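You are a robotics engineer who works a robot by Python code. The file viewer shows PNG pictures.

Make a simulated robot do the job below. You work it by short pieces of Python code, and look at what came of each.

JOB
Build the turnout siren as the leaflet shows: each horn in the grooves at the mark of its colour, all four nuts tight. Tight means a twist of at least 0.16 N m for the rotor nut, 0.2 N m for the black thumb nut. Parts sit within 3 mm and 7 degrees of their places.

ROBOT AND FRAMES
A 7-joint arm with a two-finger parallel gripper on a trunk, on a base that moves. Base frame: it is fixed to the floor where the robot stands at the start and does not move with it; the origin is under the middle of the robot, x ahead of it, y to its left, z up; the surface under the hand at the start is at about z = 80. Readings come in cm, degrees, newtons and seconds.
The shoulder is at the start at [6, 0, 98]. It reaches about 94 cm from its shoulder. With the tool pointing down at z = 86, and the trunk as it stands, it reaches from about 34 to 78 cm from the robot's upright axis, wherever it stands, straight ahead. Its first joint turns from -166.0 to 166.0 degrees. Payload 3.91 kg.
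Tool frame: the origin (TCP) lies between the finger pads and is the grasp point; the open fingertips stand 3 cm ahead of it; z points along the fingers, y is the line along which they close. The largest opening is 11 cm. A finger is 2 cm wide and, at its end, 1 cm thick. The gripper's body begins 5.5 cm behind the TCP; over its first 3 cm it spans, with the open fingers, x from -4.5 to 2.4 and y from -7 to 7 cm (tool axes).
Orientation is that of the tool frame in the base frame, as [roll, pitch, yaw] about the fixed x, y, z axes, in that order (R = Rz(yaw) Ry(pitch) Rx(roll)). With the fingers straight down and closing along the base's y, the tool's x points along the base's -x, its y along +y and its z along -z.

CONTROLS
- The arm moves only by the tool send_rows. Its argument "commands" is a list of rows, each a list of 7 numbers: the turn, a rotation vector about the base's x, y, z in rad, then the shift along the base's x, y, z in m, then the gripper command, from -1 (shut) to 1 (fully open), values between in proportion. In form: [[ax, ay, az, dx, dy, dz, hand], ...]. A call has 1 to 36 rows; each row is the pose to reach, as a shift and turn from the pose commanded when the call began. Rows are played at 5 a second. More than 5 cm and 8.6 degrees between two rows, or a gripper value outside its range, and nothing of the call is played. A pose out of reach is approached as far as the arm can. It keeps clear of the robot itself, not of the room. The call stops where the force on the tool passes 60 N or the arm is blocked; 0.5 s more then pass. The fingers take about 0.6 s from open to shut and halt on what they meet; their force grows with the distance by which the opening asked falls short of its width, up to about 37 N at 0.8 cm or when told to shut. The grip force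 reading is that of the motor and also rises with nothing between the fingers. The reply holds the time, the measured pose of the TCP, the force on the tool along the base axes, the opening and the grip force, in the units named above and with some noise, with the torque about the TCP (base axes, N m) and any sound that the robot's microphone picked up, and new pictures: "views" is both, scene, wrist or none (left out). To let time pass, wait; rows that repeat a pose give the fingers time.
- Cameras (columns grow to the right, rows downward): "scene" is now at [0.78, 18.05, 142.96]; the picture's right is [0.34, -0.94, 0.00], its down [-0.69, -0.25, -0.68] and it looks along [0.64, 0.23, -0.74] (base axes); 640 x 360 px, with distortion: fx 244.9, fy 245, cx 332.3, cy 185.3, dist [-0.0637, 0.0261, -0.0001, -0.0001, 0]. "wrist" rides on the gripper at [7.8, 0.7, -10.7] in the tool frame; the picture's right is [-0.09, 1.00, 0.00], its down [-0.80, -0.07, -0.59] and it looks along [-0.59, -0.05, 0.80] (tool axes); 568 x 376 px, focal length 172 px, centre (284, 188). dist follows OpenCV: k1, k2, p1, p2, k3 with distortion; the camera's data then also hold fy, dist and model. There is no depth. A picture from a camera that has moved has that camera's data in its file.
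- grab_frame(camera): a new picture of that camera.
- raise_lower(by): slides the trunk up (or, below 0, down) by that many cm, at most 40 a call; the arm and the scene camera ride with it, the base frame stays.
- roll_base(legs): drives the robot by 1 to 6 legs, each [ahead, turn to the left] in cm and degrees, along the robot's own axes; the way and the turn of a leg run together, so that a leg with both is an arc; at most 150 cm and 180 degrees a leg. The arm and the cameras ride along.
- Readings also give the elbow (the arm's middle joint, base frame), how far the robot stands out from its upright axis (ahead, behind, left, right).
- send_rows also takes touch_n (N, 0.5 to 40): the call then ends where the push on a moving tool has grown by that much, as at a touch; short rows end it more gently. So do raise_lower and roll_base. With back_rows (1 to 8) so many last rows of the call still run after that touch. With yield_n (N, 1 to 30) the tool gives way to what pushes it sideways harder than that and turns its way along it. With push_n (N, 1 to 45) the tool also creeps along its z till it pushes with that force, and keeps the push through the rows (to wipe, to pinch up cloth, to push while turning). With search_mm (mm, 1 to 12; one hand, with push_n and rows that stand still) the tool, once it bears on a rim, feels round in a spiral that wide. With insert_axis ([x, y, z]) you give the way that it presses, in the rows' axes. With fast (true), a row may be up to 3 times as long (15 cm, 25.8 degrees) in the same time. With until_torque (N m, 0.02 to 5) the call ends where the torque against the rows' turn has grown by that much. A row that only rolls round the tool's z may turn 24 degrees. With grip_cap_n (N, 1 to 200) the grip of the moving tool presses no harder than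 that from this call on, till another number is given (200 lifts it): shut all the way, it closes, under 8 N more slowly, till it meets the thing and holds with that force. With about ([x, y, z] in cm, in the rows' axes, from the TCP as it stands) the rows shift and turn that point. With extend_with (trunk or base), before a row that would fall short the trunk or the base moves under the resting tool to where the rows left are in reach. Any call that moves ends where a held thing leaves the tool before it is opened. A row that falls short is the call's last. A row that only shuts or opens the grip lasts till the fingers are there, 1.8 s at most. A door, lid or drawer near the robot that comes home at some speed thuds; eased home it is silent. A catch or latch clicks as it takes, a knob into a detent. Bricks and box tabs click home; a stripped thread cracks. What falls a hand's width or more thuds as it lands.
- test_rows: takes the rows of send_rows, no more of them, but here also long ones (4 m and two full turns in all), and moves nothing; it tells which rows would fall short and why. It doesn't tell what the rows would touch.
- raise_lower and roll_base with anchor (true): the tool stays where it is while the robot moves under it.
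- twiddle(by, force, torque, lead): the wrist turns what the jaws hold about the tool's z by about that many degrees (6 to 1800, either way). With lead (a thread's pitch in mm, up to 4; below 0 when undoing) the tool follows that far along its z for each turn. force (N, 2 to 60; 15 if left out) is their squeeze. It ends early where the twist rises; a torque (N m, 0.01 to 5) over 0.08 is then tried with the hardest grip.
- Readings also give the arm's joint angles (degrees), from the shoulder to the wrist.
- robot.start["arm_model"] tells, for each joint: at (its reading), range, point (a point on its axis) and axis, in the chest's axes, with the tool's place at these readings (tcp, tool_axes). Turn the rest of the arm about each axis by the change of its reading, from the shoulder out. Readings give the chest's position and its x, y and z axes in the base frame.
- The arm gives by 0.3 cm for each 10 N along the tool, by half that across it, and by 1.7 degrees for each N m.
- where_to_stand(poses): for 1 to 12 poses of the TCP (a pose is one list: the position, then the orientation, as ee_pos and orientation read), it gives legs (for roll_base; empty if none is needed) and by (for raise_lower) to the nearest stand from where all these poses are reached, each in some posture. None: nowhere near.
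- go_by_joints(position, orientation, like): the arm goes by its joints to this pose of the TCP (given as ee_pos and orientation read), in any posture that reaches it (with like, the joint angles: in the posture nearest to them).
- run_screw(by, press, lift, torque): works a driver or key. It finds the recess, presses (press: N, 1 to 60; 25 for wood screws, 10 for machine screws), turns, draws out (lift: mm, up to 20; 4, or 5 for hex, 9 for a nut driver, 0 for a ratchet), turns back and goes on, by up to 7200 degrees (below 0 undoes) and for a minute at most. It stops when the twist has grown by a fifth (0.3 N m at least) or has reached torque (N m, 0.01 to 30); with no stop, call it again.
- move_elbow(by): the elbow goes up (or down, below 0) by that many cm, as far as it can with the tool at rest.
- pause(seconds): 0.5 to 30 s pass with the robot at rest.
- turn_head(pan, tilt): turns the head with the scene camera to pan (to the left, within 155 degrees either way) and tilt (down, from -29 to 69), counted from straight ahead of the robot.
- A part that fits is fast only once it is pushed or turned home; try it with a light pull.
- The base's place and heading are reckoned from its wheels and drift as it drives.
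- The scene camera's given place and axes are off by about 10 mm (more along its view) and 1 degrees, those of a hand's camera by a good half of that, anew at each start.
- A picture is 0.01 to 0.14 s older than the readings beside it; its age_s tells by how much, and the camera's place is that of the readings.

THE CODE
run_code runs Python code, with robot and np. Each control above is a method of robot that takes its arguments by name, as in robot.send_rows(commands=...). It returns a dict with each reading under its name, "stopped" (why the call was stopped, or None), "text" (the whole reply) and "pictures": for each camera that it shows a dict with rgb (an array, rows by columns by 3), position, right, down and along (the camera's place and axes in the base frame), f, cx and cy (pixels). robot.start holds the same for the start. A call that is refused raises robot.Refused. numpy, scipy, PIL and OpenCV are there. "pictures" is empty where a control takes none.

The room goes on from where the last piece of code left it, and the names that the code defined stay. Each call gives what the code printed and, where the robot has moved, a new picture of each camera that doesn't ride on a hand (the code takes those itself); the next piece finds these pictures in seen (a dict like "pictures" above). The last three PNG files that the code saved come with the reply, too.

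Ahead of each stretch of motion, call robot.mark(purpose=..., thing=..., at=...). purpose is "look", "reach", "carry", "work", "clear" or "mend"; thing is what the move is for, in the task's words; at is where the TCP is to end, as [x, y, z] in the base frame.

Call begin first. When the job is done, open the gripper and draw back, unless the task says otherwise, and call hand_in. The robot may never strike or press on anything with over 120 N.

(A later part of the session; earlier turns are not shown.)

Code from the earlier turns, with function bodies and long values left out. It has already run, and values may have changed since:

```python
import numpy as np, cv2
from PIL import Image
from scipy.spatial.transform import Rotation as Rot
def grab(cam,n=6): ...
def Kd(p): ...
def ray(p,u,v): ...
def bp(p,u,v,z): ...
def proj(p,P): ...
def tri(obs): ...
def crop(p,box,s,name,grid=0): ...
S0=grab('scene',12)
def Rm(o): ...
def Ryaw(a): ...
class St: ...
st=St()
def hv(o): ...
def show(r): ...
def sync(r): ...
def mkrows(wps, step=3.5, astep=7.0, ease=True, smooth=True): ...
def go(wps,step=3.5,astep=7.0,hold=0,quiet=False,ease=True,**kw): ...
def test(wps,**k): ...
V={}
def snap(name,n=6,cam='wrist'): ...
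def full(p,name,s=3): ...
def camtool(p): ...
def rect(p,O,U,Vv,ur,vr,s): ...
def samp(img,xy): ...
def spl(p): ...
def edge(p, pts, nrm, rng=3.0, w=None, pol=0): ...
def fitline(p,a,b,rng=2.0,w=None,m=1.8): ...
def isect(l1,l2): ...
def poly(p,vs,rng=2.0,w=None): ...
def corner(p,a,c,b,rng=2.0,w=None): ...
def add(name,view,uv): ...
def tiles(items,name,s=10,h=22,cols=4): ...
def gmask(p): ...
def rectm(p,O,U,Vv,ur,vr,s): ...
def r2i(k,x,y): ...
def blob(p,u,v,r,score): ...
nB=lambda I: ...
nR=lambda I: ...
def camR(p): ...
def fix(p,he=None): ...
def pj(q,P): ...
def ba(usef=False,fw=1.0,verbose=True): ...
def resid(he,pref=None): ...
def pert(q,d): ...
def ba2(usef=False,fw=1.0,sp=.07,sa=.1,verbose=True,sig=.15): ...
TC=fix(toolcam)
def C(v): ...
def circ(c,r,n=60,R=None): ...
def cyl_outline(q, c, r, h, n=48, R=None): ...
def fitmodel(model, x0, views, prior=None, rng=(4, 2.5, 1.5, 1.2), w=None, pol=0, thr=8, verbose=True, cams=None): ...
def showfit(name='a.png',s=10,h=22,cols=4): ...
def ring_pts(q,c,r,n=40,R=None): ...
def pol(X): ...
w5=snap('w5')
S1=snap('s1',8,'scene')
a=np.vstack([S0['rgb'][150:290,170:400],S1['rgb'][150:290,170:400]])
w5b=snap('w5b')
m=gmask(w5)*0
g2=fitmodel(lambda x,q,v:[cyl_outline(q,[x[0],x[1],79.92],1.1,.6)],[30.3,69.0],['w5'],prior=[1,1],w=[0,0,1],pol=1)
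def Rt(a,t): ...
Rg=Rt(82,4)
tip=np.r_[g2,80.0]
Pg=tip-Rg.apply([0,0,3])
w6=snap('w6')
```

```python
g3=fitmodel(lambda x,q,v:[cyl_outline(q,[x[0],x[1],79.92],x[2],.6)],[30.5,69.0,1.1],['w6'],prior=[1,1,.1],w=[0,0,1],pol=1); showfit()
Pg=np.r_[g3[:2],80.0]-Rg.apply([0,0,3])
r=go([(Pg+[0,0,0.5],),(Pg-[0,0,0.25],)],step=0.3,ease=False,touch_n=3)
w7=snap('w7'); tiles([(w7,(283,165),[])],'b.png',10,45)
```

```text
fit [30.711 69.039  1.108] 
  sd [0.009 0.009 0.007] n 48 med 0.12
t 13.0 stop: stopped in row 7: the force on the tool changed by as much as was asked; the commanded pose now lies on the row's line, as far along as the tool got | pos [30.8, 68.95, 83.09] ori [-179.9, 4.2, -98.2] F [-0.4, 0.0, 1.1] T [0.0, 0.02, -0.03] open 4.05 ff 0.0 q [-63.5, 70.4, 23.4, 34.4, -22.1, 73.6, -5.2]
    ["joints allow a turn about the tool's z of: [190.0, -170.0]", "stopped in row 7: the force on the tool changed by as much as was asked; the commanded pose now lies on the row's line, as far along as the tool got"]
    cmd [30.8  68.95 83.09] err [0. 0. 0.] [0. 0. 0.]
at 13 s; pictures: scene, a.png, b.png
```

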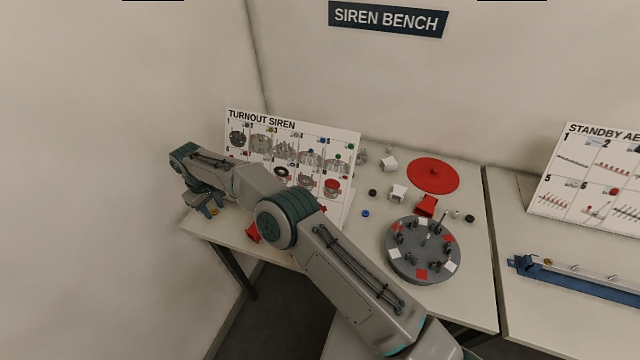

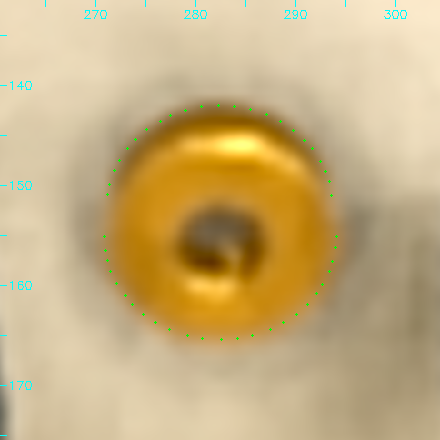

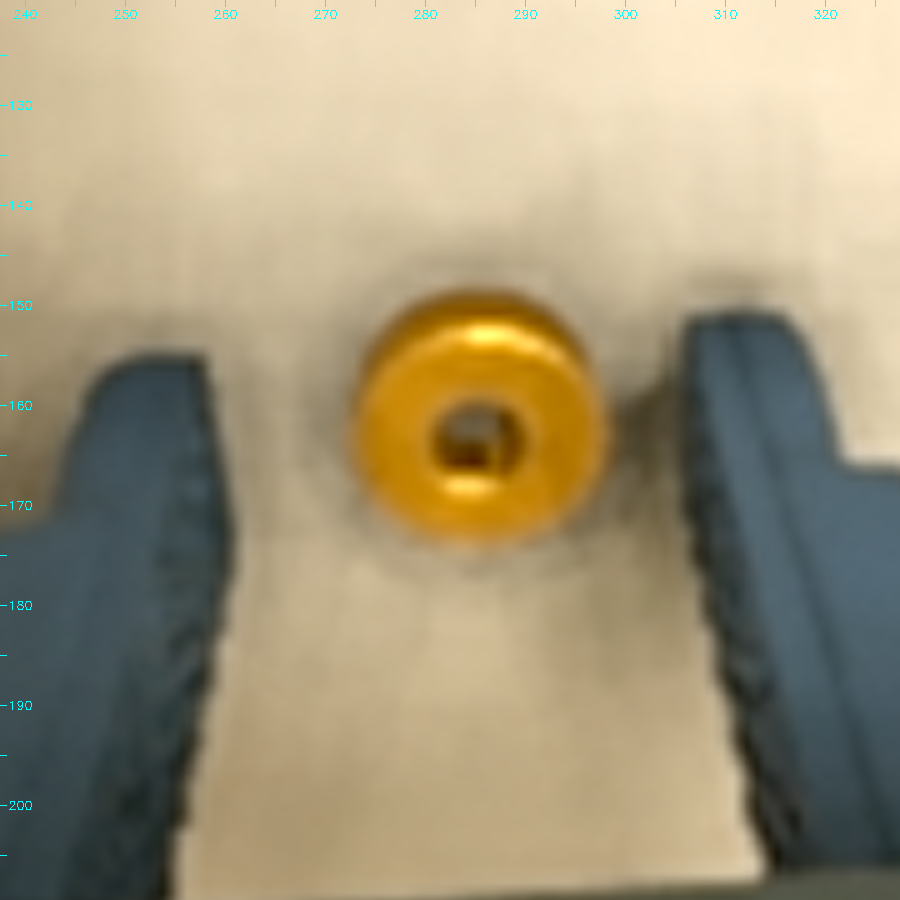

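```python
def Ccmd(v,cmd=None):
    p,R=V[v]['cmd'] if cmd is None else cmd; q=dict(V[v]); q['position']=p+R.apply(TC['position'])
    for k in('right','down','along'): q[k]=R.apply(TC[k])
    return q
st.p=np.r_[Pg[:2],83.07]; st.R=Rg; w7['cmd']=(st.p.copy(),st.R)
m=gmask(w7)*0; w7['mask']=m
for v in('w4','w5','w6','w7'):
    for cam in (C(v),Ccmd(v)):
        print(v,fitmodel(lambda x,q,v:[cyl_outline(q,[x[0],x[1],80.0],1.1,.6)],[30.5,69.0] if v!='w4' else [32.3,60.9],[v],prior=[1,1],w=[0,0,1],pol=1,cams={v:cam},verbose=False).round(2),end=' ')
    print()
def go(wps,step=3.5,astep=7.0,hold=0,quiet=False,ease=True,**kw):
    rows,poses=mkrows(wps,step,astep,ease)
    rows+= [rows[-1]]*hold; poses+=[poses[-1]]*hold
    assert len(rows)<=36,len(rows)
    p0,R0=st.p.copy(),st.R
    r=robot.send_rows(commands=rows,**kw); st.last=r
    st.open=poses[-1][2]
    if any(k in kw for k in('push_n','yield_n','search_mm','about')): sync(r)
    elif r['stopped']:
        if "row's line" in r['stopped']:
            L=[(p0,R0)]+[(a,b) for a,b,_ in poses]; e=np.array(r['ee_pos']); Re=Rm(r['orientation']); best=None
            for (a,Ra),(b,Rb) in zip(L[:-1],L[1:]):
                for t in np.linspace(0,1,21):
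                    p=a+(b-a)*t; R=Rot.from_rotvec((Rb*Ra.inv()).as_rotvec()*t)*Ra; d=np.linalg.norm(p-e)**2+(np.degrees((R*Re.inv()).magnitude())*.3)**2
                    if best is None or d<best[0]: best=(d,p,R)
            st.p,st.R=best[1],best[2]
        else: sync(r)
    else: st.p,st.R=poses[-1][0],poses[-1][1]
    if not quiet: show(r); print('    cmd',st.p.round(2),'err',(np.array(r['ee_pos'])-st.p).round(2),np.degrees((Rm(r['orientation'])*st.R.inv()).as_rotvec()).round(2))
    return r
def grip(o,dz=0,**kw):
    # one row that only works the fingers
    rows=[[0,0,0,0,0,dz/100,hv(st.open)]] if dz else []
    rows+=[[0,0,0,0,0,dz/100,hv(o)]]
    r=robot.send_rows(commands=rows,**kw); st.last=r; st.open=o; st.p=st.p+[0,0,dz]; show(r); return r
r=go([(st.p+[-0.17,0,0.06],None,3.0)],ease=False)
r=grip(0,grip_cap_n=20)
w8=snap('w8'); tiles([(w8,(283,165),[])],'b.png',10,45)
```

```text
w4 [32.28 60.84] w4 [32.27 60.82] 
w5 [30.49 68.93] w5 [30.5  68.82] 
w6 [30.7  68.99] w6 [30.46 68.86] 
w7 [30.41 68.92] w7 [30.42 68.82] 
t 13.7 stop: None | pos [30.63, 69.05, 83.11] ori [180.0, 4.1, -98.1] F [0.0, 1.2, -0.3] T [-0.04, -0.04, -0.03] open 3.03 ff 0.2 q [-63.6, 70.1, 23.4, 34.8, -22.1, 73.5, -5.0]
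    ["joints allow a turn about the tool's z of: [190.0, -170.0]"]
    cmd [30.51 68.83 83.13] err [ 0.12  0.22 -0.02] [ 0.1  -0.01 -0.1 ]
t 14.7 stop: None | pos [30.66, 69.05, 83.11] ori [180.0, 4.1, -98.1] F [-0.2, 0.7, -0.2] T [0.05, 0.01, -0.02] open 1.96 ff 18.3 q [-63.6, 70.2, 23.4, 34.7, -22.1, 73.6, -5.1]
    ['mean force: [-0.06, 0.1, 0.29]', "joints allow a turn about the tool's z of: [190.0, -170.0]"]
at 15 s; pictures: scene, b.png
```

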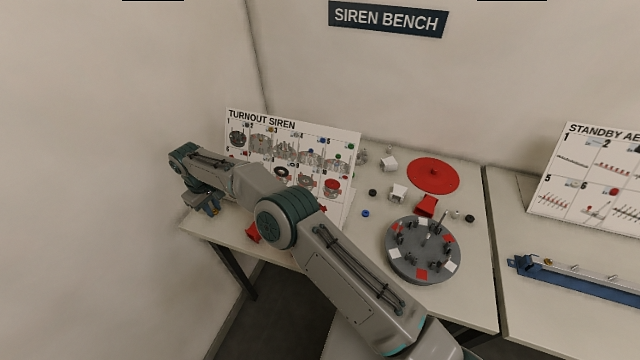

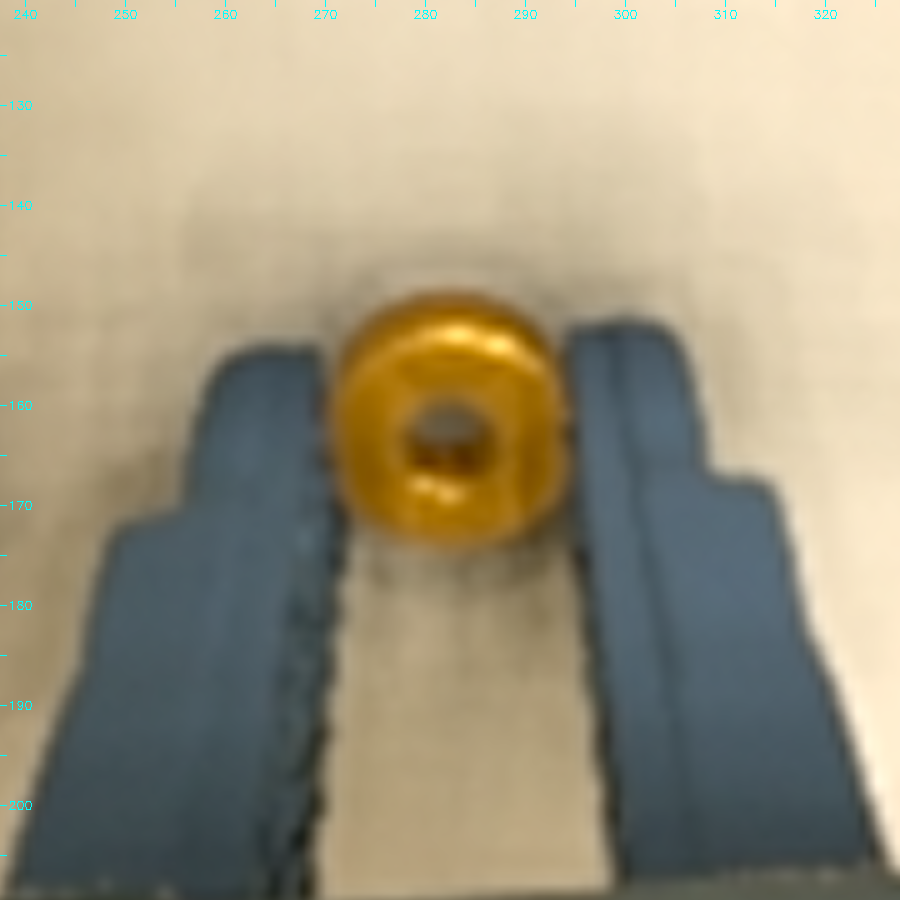

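```python
SC=np.array([37.79,5.38,86.0])
Rp=Rt(-20,4); P=np.r_[SC[:2],94.4]-Rp.apply([0,0,3.1])
robot.mark(purpose='carry',thing='gold collar',at=(np.r_[SC[:2],86.1]-Rp.apply([0,0,3.1])).round(1).tolist())
wp=[(st.p+[0,-0.8,4],None),([32,56,94],Rt(68,4)),([36,22,101],Rt(12,4)),(P+[0,2,3],Rt(-17,4)),(P,Rp)]
test(wp)
r=go(wp,step=4)
w9=snap('w9'); full(w9,'a.png'); tiles([(w9,(283,150),[])],'b.png',10,45)
```

```text
22 every row is in reach
t 19.1 stop: None | pos [37.49, 5.62, 97.46] ori [179.8, 3.9, 159.9] F [0.0, -0.1, -0.3] T [0.05, -0.01, 0.0] open 1.96 ff 18.7 q [-15.3, -4.8, -3.8, 132.0, -2.8, 49.3, 33.3]
    ["joints allow a turn about the tool's z of: [140.0, -210.0]"]
    cmd [37.59  5.45 97.49] err [-0.1   0.17 -0.03] [ 0.22  0.03 -0.09]
at 19 s; pictures: scene, a.png, b.png
```

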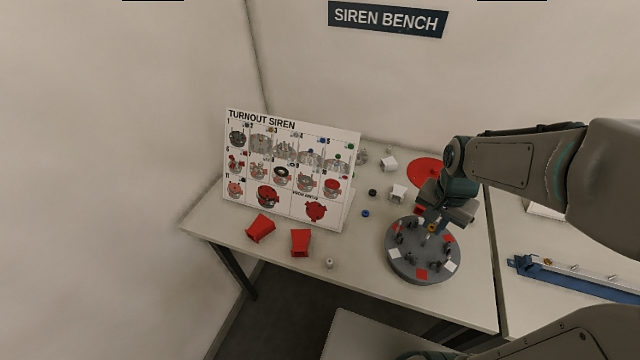

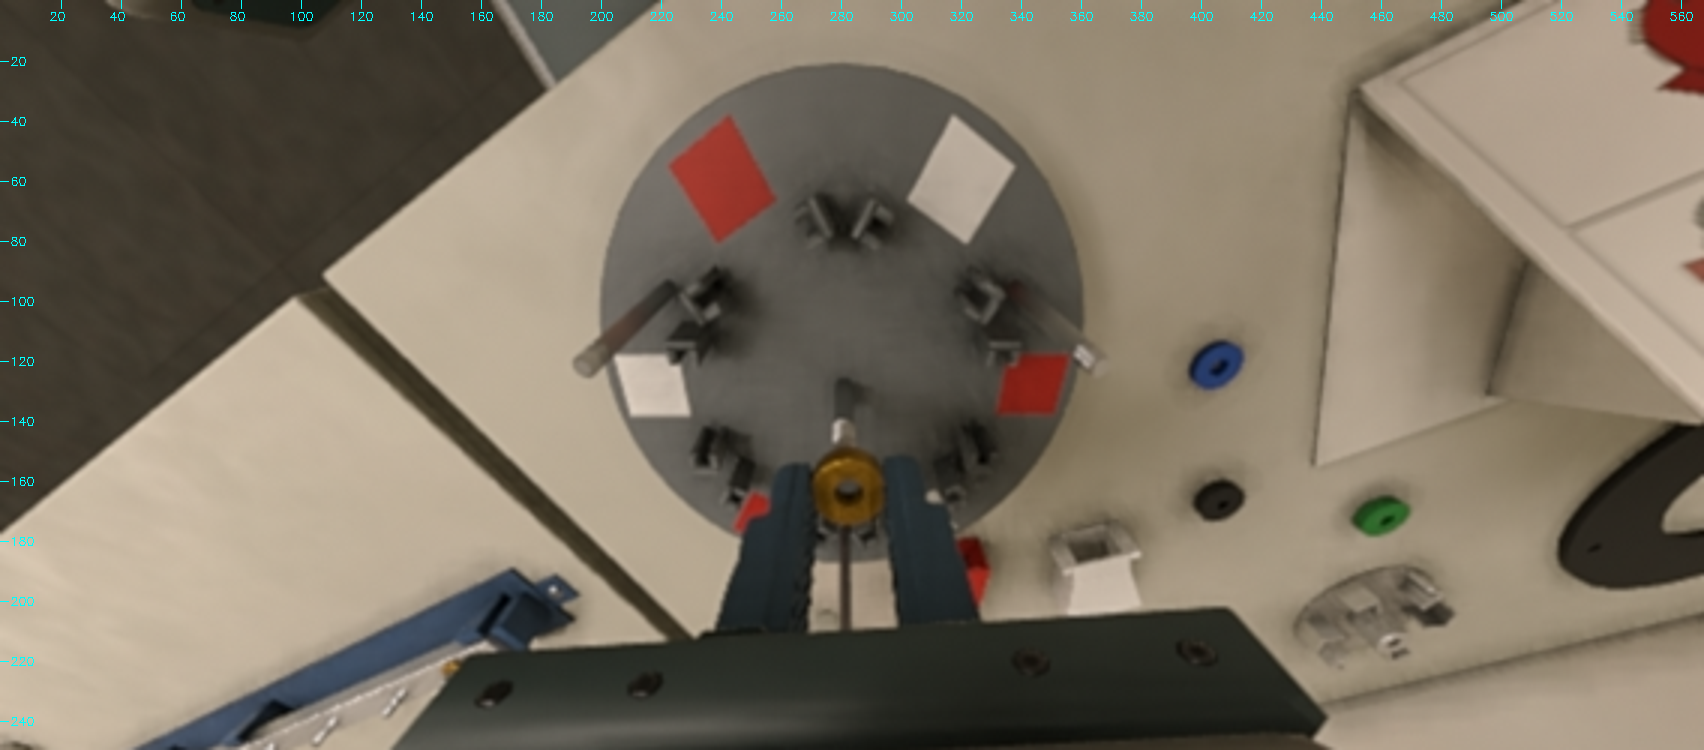

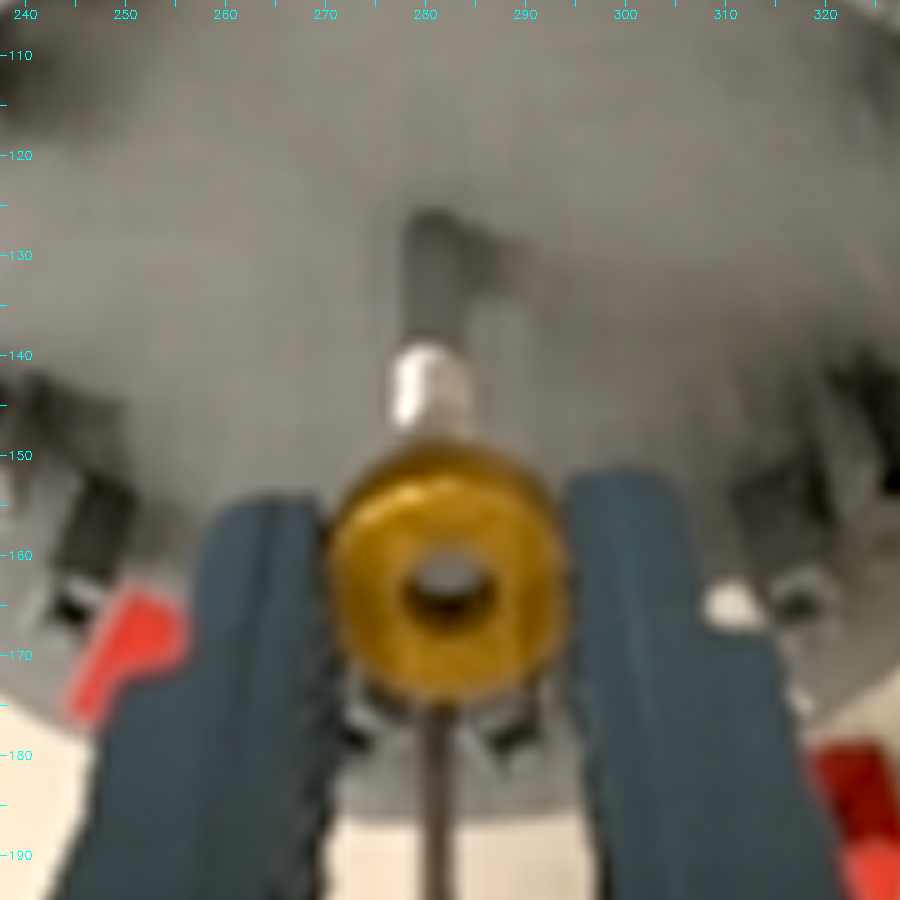

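```python
PSI=5.2
def polyedges(q,Vs,closed=True,dens=1.0,m=1.8,n=None,inside=None):
    P=pj(q,Vs); pts=[];N=[]; c=P.mean(0) if inside is None else pj(q,inside)[0]
    for i in range(len(P) if closed else len(P)-1):
        a,b=P[i],P[(i+1)%len(P)]; L=np.linalg.norm(b-a)+1e-9; k=n or 8; mm=min(m/L,.3)
        s=np.linspace(mm,1-mm,k); nn=np.array([(b-a)[1],-(b-a)[0]])/L
        if nn@((a+b)/2-c)<0: nn=-nn
        pts.append(a+s[:,None]*(b-a)); N.append(np.tile(nn,(k,1)))
    return np.vstack(pts),np.vstack(N)
def er(a): a=np.radians(a); return np.array([np.cos(a),np.sin(a),0.])
def et(a): return er(a+90)
def markv(k,sz=2.6,SC_=None,psi=None):
    a=(PSI if psi is None else psi)+60*k; c=(SC if SC_ is None else SC_)+8.13*er(a); h=sz/2
    return np.array([c+h*(i*er(a)+j*et(a)) for i,j in((1,1),(1,-1),(-1,-1),(-1,1))])
def siren_model(q,ks,dw=0,dr=0,rim=True,dR=0,SC_=None,psi=None):
    out=[]
    for k in ks:
        if k%2==0: out.append(polyedges(q,markv(k,2.6+dw,SC_,psi))+([1/3,1/3,1/3],-1))
        else: out.append(polyedges(q,markv(k,2.6+dr,SC_,psi))+([1,-.5,-.5],-1))
    if rim: out.append(ring_pts(q,(SC if SC_ is None else SC_)-[0,0,.1],10.02+dR,90)+([1/3,1/3,1/3],1))
    return out
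LOC={}
def locate(v,ks=range(6),rim=True,sa=.2,sp=.3,base=None,rng=(4,2.5,1.5,1.2)):
    q0=base or Ccmd(v)
    x=fitmodel(lambda x,q,v:siren_model(pert(q,x[:6]),ks,x[6],x[7],rim,x[8]),[0,0,0,0,0,0,.05,-.05,0],[v],prior=[sa]*3+[sp]*3+[.05,.05,.03],cams={v:q0},rng=rng)
    LOC[v]=pert(q0,x[:6]); return LOC[v]
def toolpose(q):
    R=Rot.from_matrix(camR(q)@camR(TC).T); return q['position']-R.apply(TC['position']),R
for v in('w0','w1','w9'):
    q=locate(v); p_,R_=toolpose(q); print(v,'tool - cmd',(p_-V[v]['cmd'][0]).round(2),np.degrees((R_*V[v]['cmd'][1].inv()).as_rotvec()).round(2))
showfit('a.png',6,90,1)
q=LOC['w9']; p_,R_=toolpose(q); zc=(p_+R_.apply([0,0,3.12]))[2]
w9['mask']=np.zeros((376,568),np.uint8)
xg=fitmodel(lambda x,q,v:[cyl_outline(q,[x[0],x[1],zc],1.1,.6)+([-.7,0,1],1),ring_pts(q,[x[0],x[1],zc+.6],x[2],20)+([1,0,-.5],1)],[37.79,5.38,.45],['w9'],prior=[1,1,.1],cams={'w9':q},rng=(3,2,1.2)); showfit('b.png',14,20)
print('collar - spindle',(xg[:2]-SC[:2]).round(3),zc)
```

```text
fit [ 0.009 -0.052  0.017  0.027  0.081  0.082  0.063 -0.009 -0.017] 
  sd [0.116 0.114 0.04  0.076 0.073 0.039 0.011 0.01  0.008] n 280 med 0.06
w0 tool - cmd [0.04 0.08 0.09] [ 0.01 -0.05  0.02]
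fit [-0.259  0.292  0.233  0.074  0.18  -0.07   0.059 -0.006 -0.01 ] 
  sd [0.15  0.144 0.037 0.08  0.086 0.03  0.01  0.01  0.008] n 280 med 0.06
w1 tool - cmd [ 0.01  0.16 -0.12] [-0.26  0.29  0.23]
fit [ 0.452 -0.005 -0.04  -0.079  0.075  0.097  0.054 -0.001 -0.01 ] 
  sd [0.098 0.104 0.037 0.041 0.041 0.022 0.009 0.009 0.007] n 192 med 0.06
w9 tool - cmd [-0.08  0.15  0.07] [ 0.45 -0.   -0.04]
fit [37.54   5.645  0.418] 
  sd [0.009 0.009 0.009] n 61 med 0.15
collar - spindle [-0.25   0.265] 94.4504660057332
at 19 s; pictures: a.png, b.png
```

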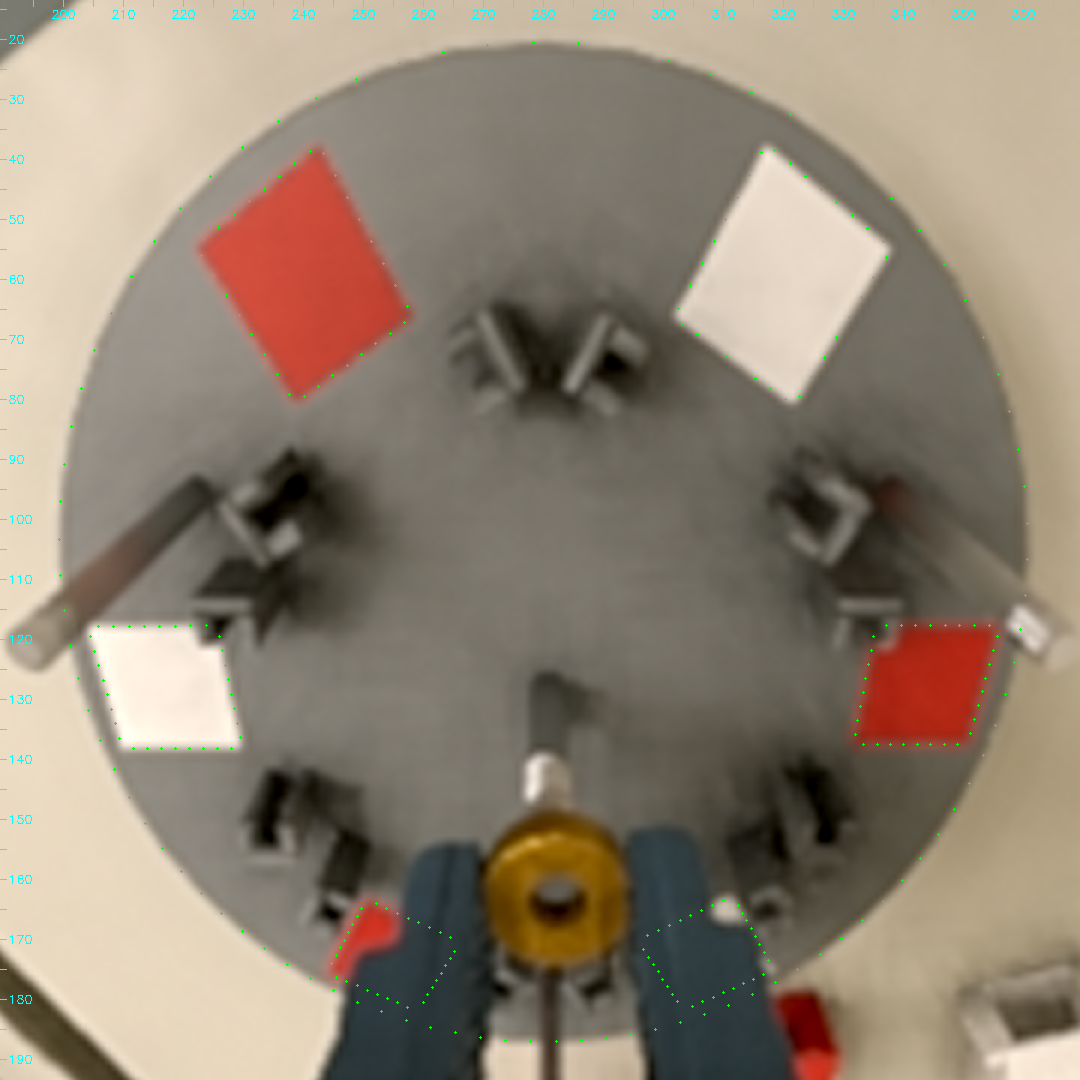

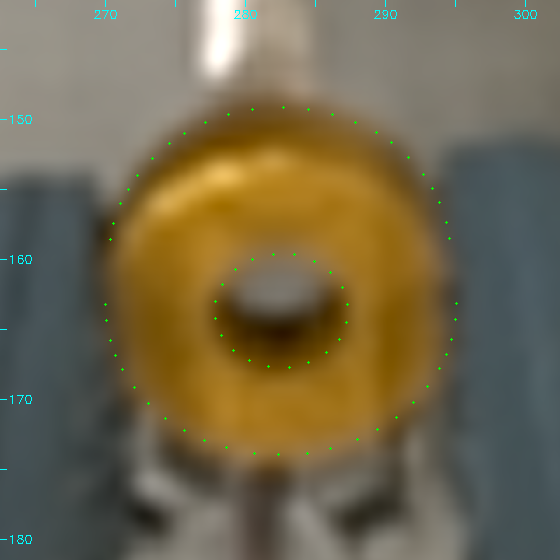

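```python
r=go([(st.p+[0.25,-0.265,-2.45],)],step=1.5)
def held_cyl(v,tz,r_,h,wgt,ks=range(6),hole=None,pol=1,guess=None,rim=True):
    q=locate(v,ks,rim); p_,R_=toolpose(q); c0=p_+R_.apply([0,0,tz]); zc=c0[2]
    print('tool - cmd',(p_-V[v]['cmd'][0]).round(2),np.degrees((R_*V[v]['cmd'][1].inv()).as_rotvec()).round(2))
    V[v]['mask']=np.zeros((376,568),np.uint8)
    g=c0[:2] if guess is None else guess
    if hole: x=fitmodel(lambda x,q,v:[cyl_outline(q,[x[0],x[1],zc],r_,h)+(wgt,pol),ring_pts(q,[x[0],x[1],zc+h],x[2],20)+(hole[1],hole[2])],[g[0],g[1],hole[0]],[v],prior=[1,1,.05],cams={v:q},rng=(3,2,1.2))
    else: x=fitmodel(lambda x,q,v:[cyl_outline(q,[x[0],x[1],zc],r_,h)+(wgt,pol)],[g[0],g[1]],[v],prior=[1,1],cams={v:q},rng=(3,2,1.2))
    V[v]['mask']=None
    c=np.r_[x[:2],zc]; print('held at',c.round(3),'in tool',R_.inv().apply(c-p_).round(3)); return c
snap('w10'); c=held_cyl('w10',3.12,1.1,.6,[-.7,0,1],hole=(.42,[1,0,-.5],1),guess=SC[:2]); showfit('b.png',10,40); print(c-SC)
```

```text
t 20.2 stop: None | pos [37.87, 5.27, 95.11] ori [179.8, 3.8, 160.0] F [-0.4, -0.6, -1.0] T [-0.01, -0.02, 0.02] open 1.96 ff 18.0 q [-14.8, -2.0, -4.3, 133.9, -2.8, 44.6, 32.5]
    ["joints allow a turn about the tool's z of: [140.0, -200.0]"]
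    cmd [37.84  5.19 95.04] err [0.03 0.08 0.07] [0.26 0.12 0.01]
fit [ 0.399 -0.036 -0.004 -0.022 -0.025  0.039  0.046 -0.006 -0.01 ] 
  sd [0.084 0.091 0.033 0.032 0.032 0.017 0.008 0.008 0.006] n 192 med 0.05
tool - cmd [-0.02  0.05  0.02] [ 0.4  -0.04 -0.  ]
fit [37.844  5.266  0.422] 
  sd [0.009 0.01  0.01 ] n 64 med 0.13
held at [37.844  5.266 91.95 ] in tool [0.201 0.016 3.106]
[ 0.05422157 -0.11351568  5.94964724]
at 20 s; pictures: scene, b.png
```

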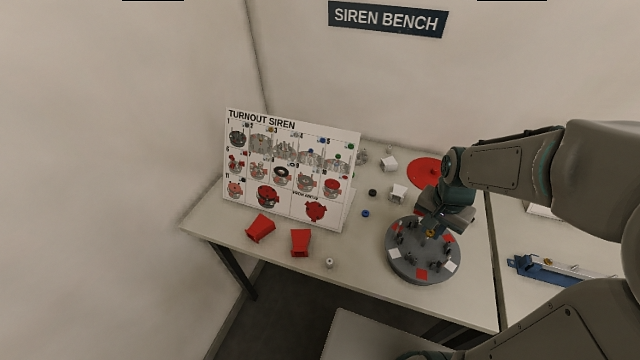

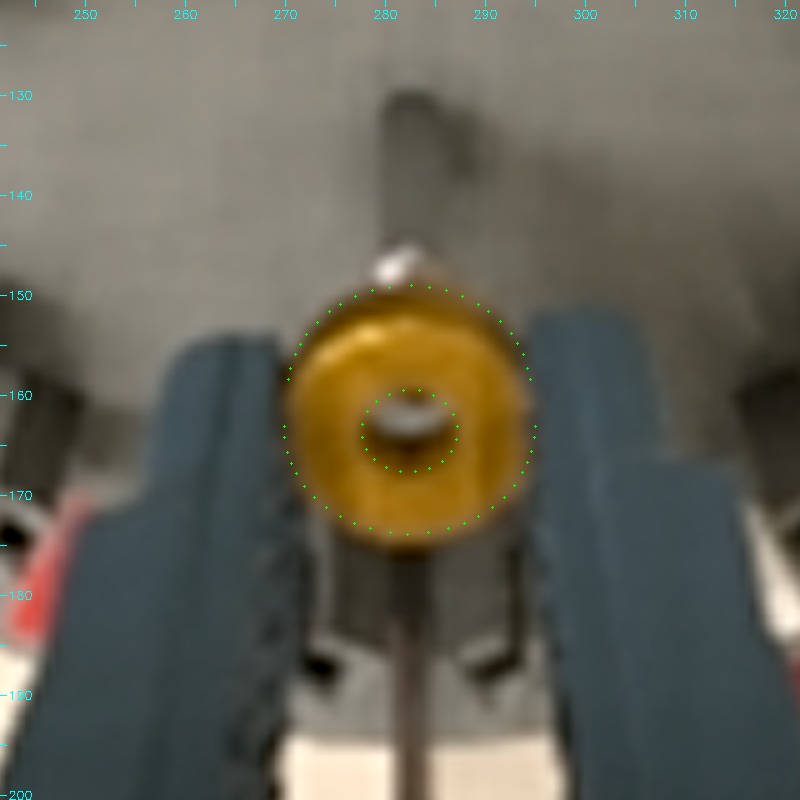

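```python
robot.mark(purpose='carry',thing='gold collar',at=[37.8,5.3,89.2])
p1=st.p+[-0.05,0.10,-0.15]
r=go([(p1,),(p1-[0,0,1.3],)],step=0.2,ease=False,touch_n=4)
snap('w11'); c=held_cyl('w11',3.12,1.1,.6,[-.7,0,1],guess=SC[:2]); showfit('b.png',10,40); print(c-SC)
```

```text
t 22.1 stop: None | pos [37.84, 5.3, 93.61] ori [179.9, 3.9, 160.0] F [-3.2, -0.6, 1.1] T [-0.04, 0.09, 0.0] open 1.96 ff 18.3 q [-14.8, -0.3, -4.1, 134.9, -2.8, 42.1, 32.7]
    ["joints allow a turn about the tool's z of: [130.0, -200.0]"]
    cmd [37.79  5.29 93.59] err [0.05 0.01 0.02] [0.13 0.06 0.01]
fit [ 0.405  0.152 -0.009  0.091 -0.015  0.075  0.044 -0.006 -0.007] 
  sd [0.075 0.089 0.032 0.03  0.027 0.016 0.007 0.008 0.005] n 191 med 0.07
tool - cmd [0.06 0.06 0.03] [ 0.41  0.15 -0.01]
fit [37.87   5.381] 
  sd [0.013 0.015] n 40 med 0.17
held at [37.87   5.381 90.511] in tool [0.195 0.021 3.107]
[0.08002375 0.00094707 4.51077912]
at 22 s; pictures: scene, b.png
```

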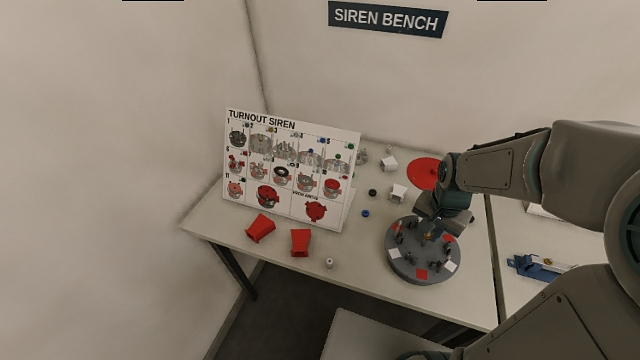

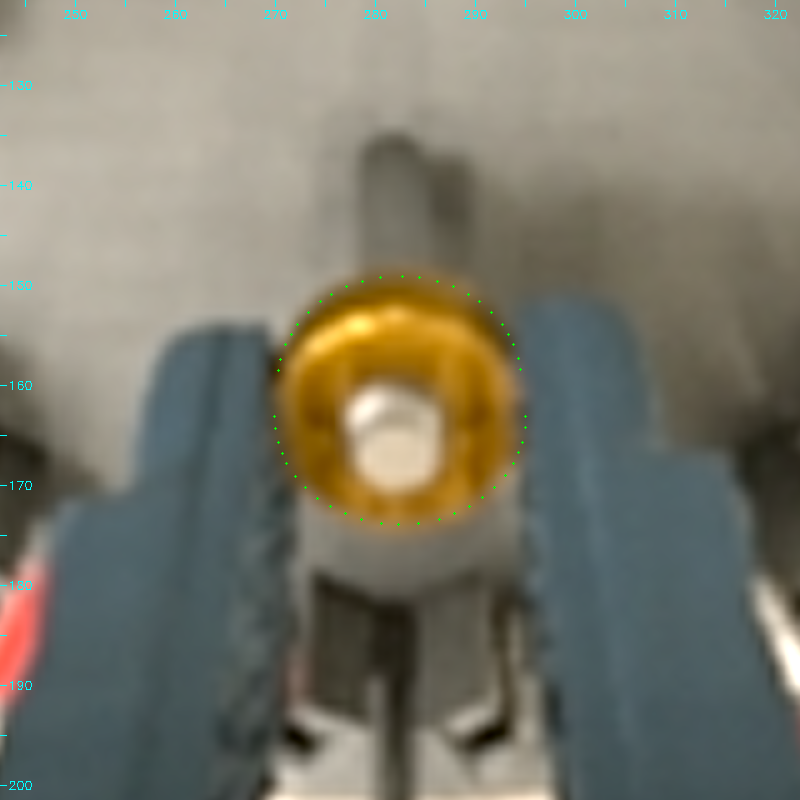

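```python
p1=st.p+[-0.09,0.0,-0.3]
r=go([(p1,),(np.r_[p1[:2],89.22],)],step=0.5,ease=False,touch_n=6)
snap('w12'); full(V['w12'],'a.png')
```

```text
t 23.1 stop: stopped in row 2: the force on the tool changed by as much as was asked; the commanded pose now lies on the row's line, as far along as the tool got | pos [37.9, 5.34, 93.47] ori [179.7, 3.9, 160.1] F [-1.1, -0.8, -0.1] T [0.0, 0.01, -0.02] open 1.96 ff 18.6 q [-14.8, -0.2, -4.1, 135.2, -2.8, 41.5, 32.7]
    ["joints allow a turn about the tool's z of: [130.0, -200.0]", "stopped in row 2: the force on the tool changed by as much as was asked; the commanded pose now lies on the row's line, as far along as the tool got"]
    cmd [37.77  5.29 93.5 ] err [ 0.13  0.05 -0.03] [ 0.32 -0.01  0.12]
at 23 s; pictures: scene, a.png
```

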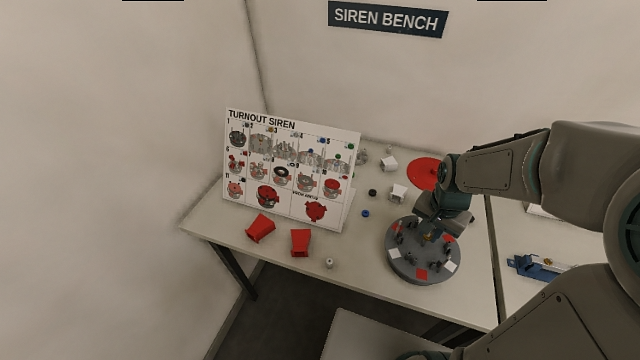

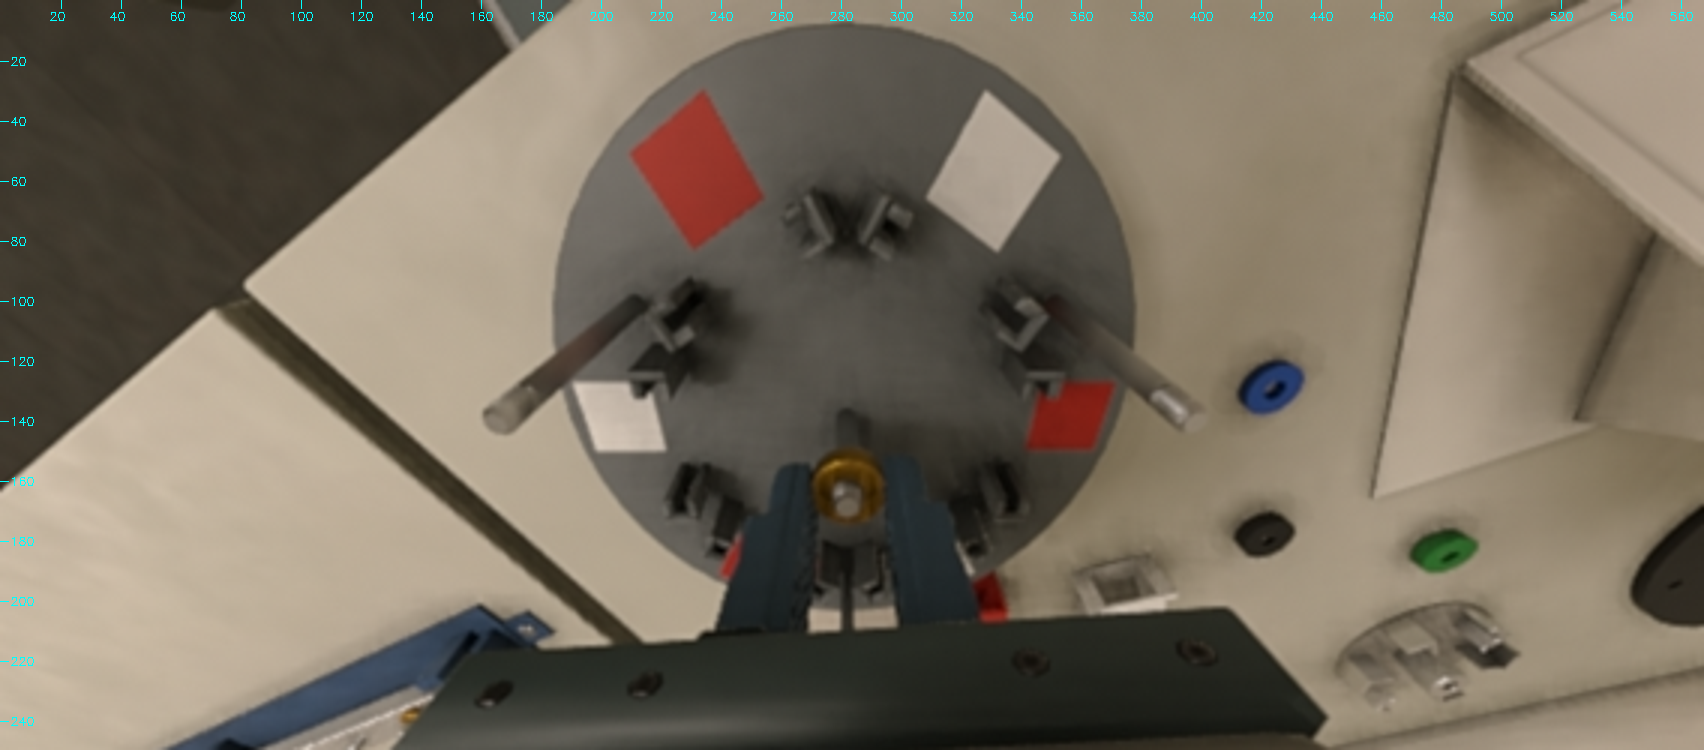

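```python
c=held_cyl('w12',3.12,1.1,.6,[-.7,0,1],guess=SC[:2]); print(c-SC)
tiles([(V[v],(282,160),[]) for v in('w8','w10','w11','w12')],'b.png',10,20)
tiles([(V['w12'],(175,130),[]),(V['w12'],(388,130),[]),(V['w12'],(282,74),[])],'c.png',11,24)
```

```text
fit [ 0.363  0.061  0.044  0.098 -0.002 -0.037  0.044  0.    -0.008] 
  sd [0.075 0.088 0.032 0.029 0.027 0.016 0.007 0.008 0.006] n 187 med 0.06
tool - cmd [ 0.09  0.07 -0.07] [0.36 0.06 0.04]
fit [37.886  5.364] 
  sd [0.012 0.015] n 46 med 0.21
held at [37.886  5.364 90.318] in tool [ 0.183 -0.003  3.108]
[ 0.09601878 -0.01578413  4.31762409]
at 23 s; pictures: b.png, c.png
```

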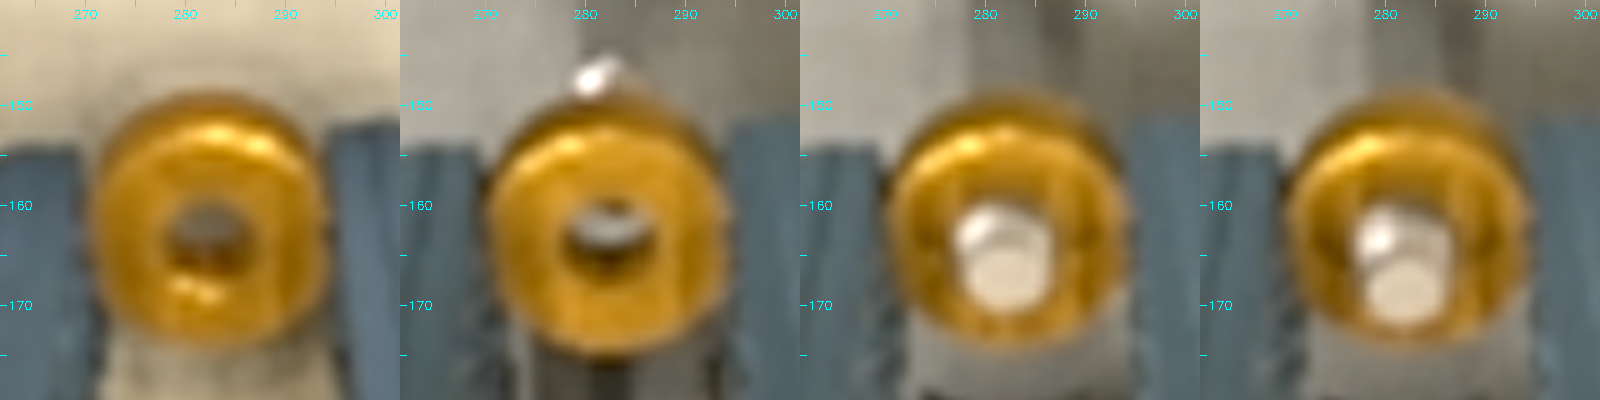

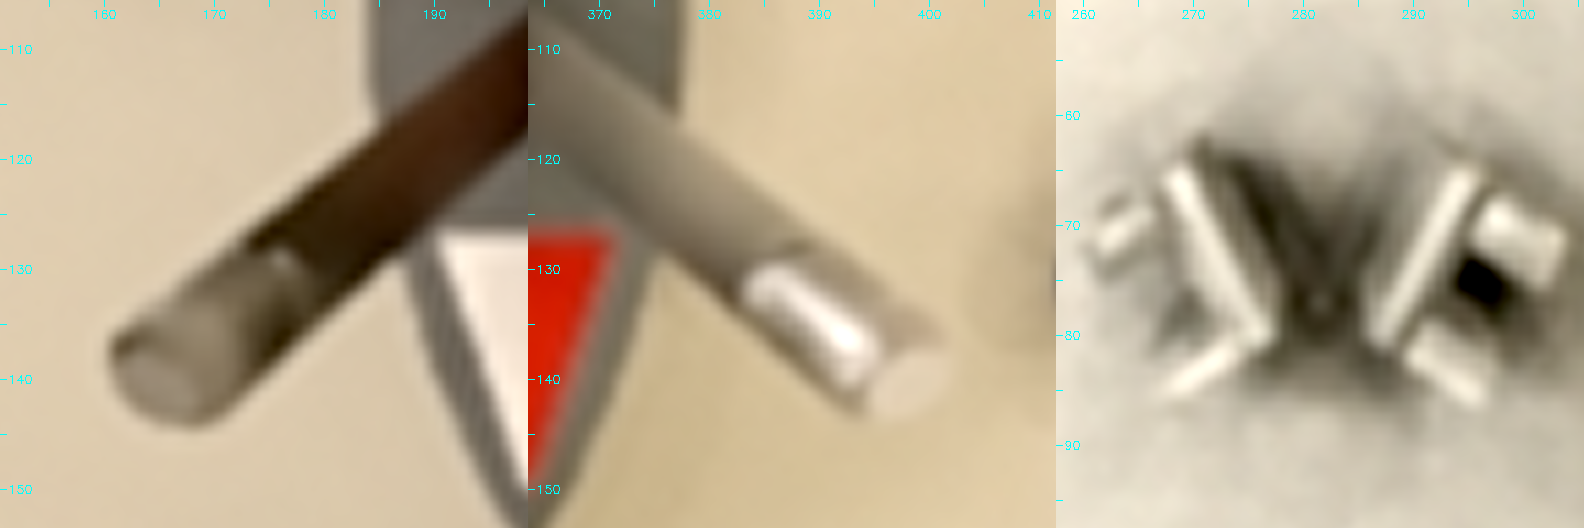

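```python
p1=st.p+[-0.12,0.01,0.0]
r=go([(p1,)],ease=False,quiet=True)
r=go([(np.r_[p1[:2],89.25],)],step=0.4,ease=False,touch_n=6)
snap('w13'); c=held_cyl('w13',3.12,1.1,.6,[-.7,0,1],guess=SC[:2]); print(c-SC); full(V['w13'],'a.png')
```

```text
t 26.6 stop: stopped in row 11: the force on the tool changed by as much as was asked; the commanded pose now lies on the row's line, as far along as the tool got | pos [37.6, 5.33, 89.24] ori [179.7, 4.1, 160.0] F [2.9, 0.8, 1.6] T [0.01, -0.09, 0.02] open 1.96 ff 18.3 q [-14.6, 4.7, -4.0, 138.6, -2.7, 33.0, 32.9]
    ["joints allow a turn about the tool's z of: [140.0, -210.0]", "stopped in row 11: the force on the tool changed by as much as was asked; the commanded pose now lies on the row's line, as far along as the tool got"]
    cmd [37.65  5.3  89.25] err [-0.05  0.03 -0.01] [ 0.25 -0.2   0.02]
fit [ 0.447 -0.068  0.028  0.058 -0.04  -0.023  0.037  0.    -0.008] 
  sd [0.054 0.071 0.028 0.018 0.015 0.011 0.006 0.006 0.005] n 173 med 0.06
tool - cmd [ 0.07  0.04 -0.04] [ 0.45 -0.07  0.03]
fit [37.777  5.396] 
  sd [0.015 0.015] n 34 med 0.11
held at [37.777  5.396 86.097] in tool [0.177 0.044 3.108]
[-0.01315882  0.01576482  0.0967692 ]
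at 27 s; pictures: scene, a.png
```

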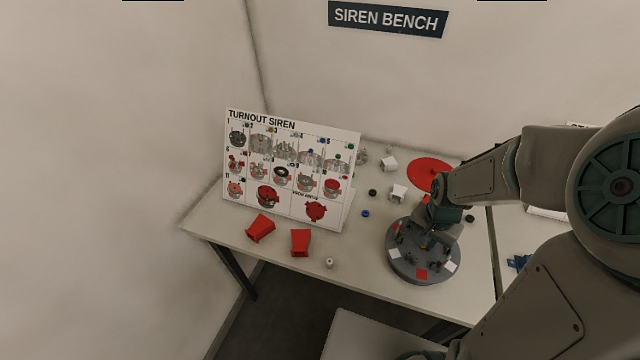

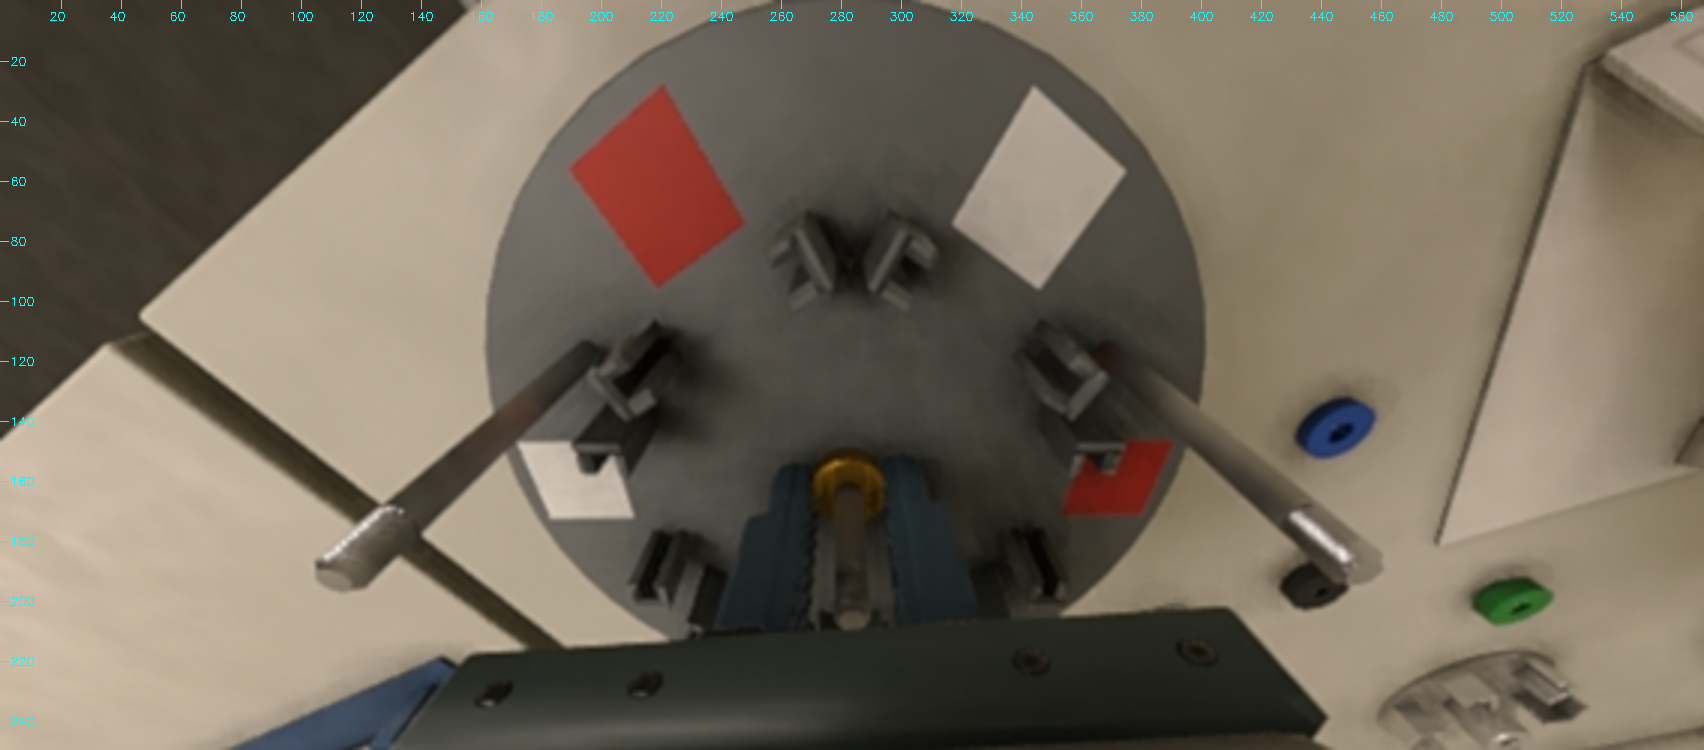

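```python
for v in('w11','w12'): LOC[v]=LOC[v]
def CC(v): return LOC[v] if v in LOC else Ccmd(v)
C=CC
tiles([(V['w2'],(112,165),[]),(V['w9'],(458,203),[]),(V['w12'],(477,215),[]),(V['w13'],(495,232),[]),(S0,(360,157),[]),(V['w0'],(418,200),[])],'a.png',8,34,3)
xg=fitmodel(lambda x,q,v:[cyl_outline(q,x[:3],x[3],x[4])],[62,32.5,80,1.3,.9],['w0','w9','w10','w12','w13'],prior=[1,1,.2,1,1],w=[1,0,0],pol=1,rng=(8,5,3,1.5,1.2)); showfit('b.png',8,22,5)
```

```text
fit [62.276 32.666 80.114  1.276  0.973] 
  sd [0.041 0.032 0.035 0.007 0.021] n 235 med 0.1
at 27 s; pictures: a.png, b.png
```

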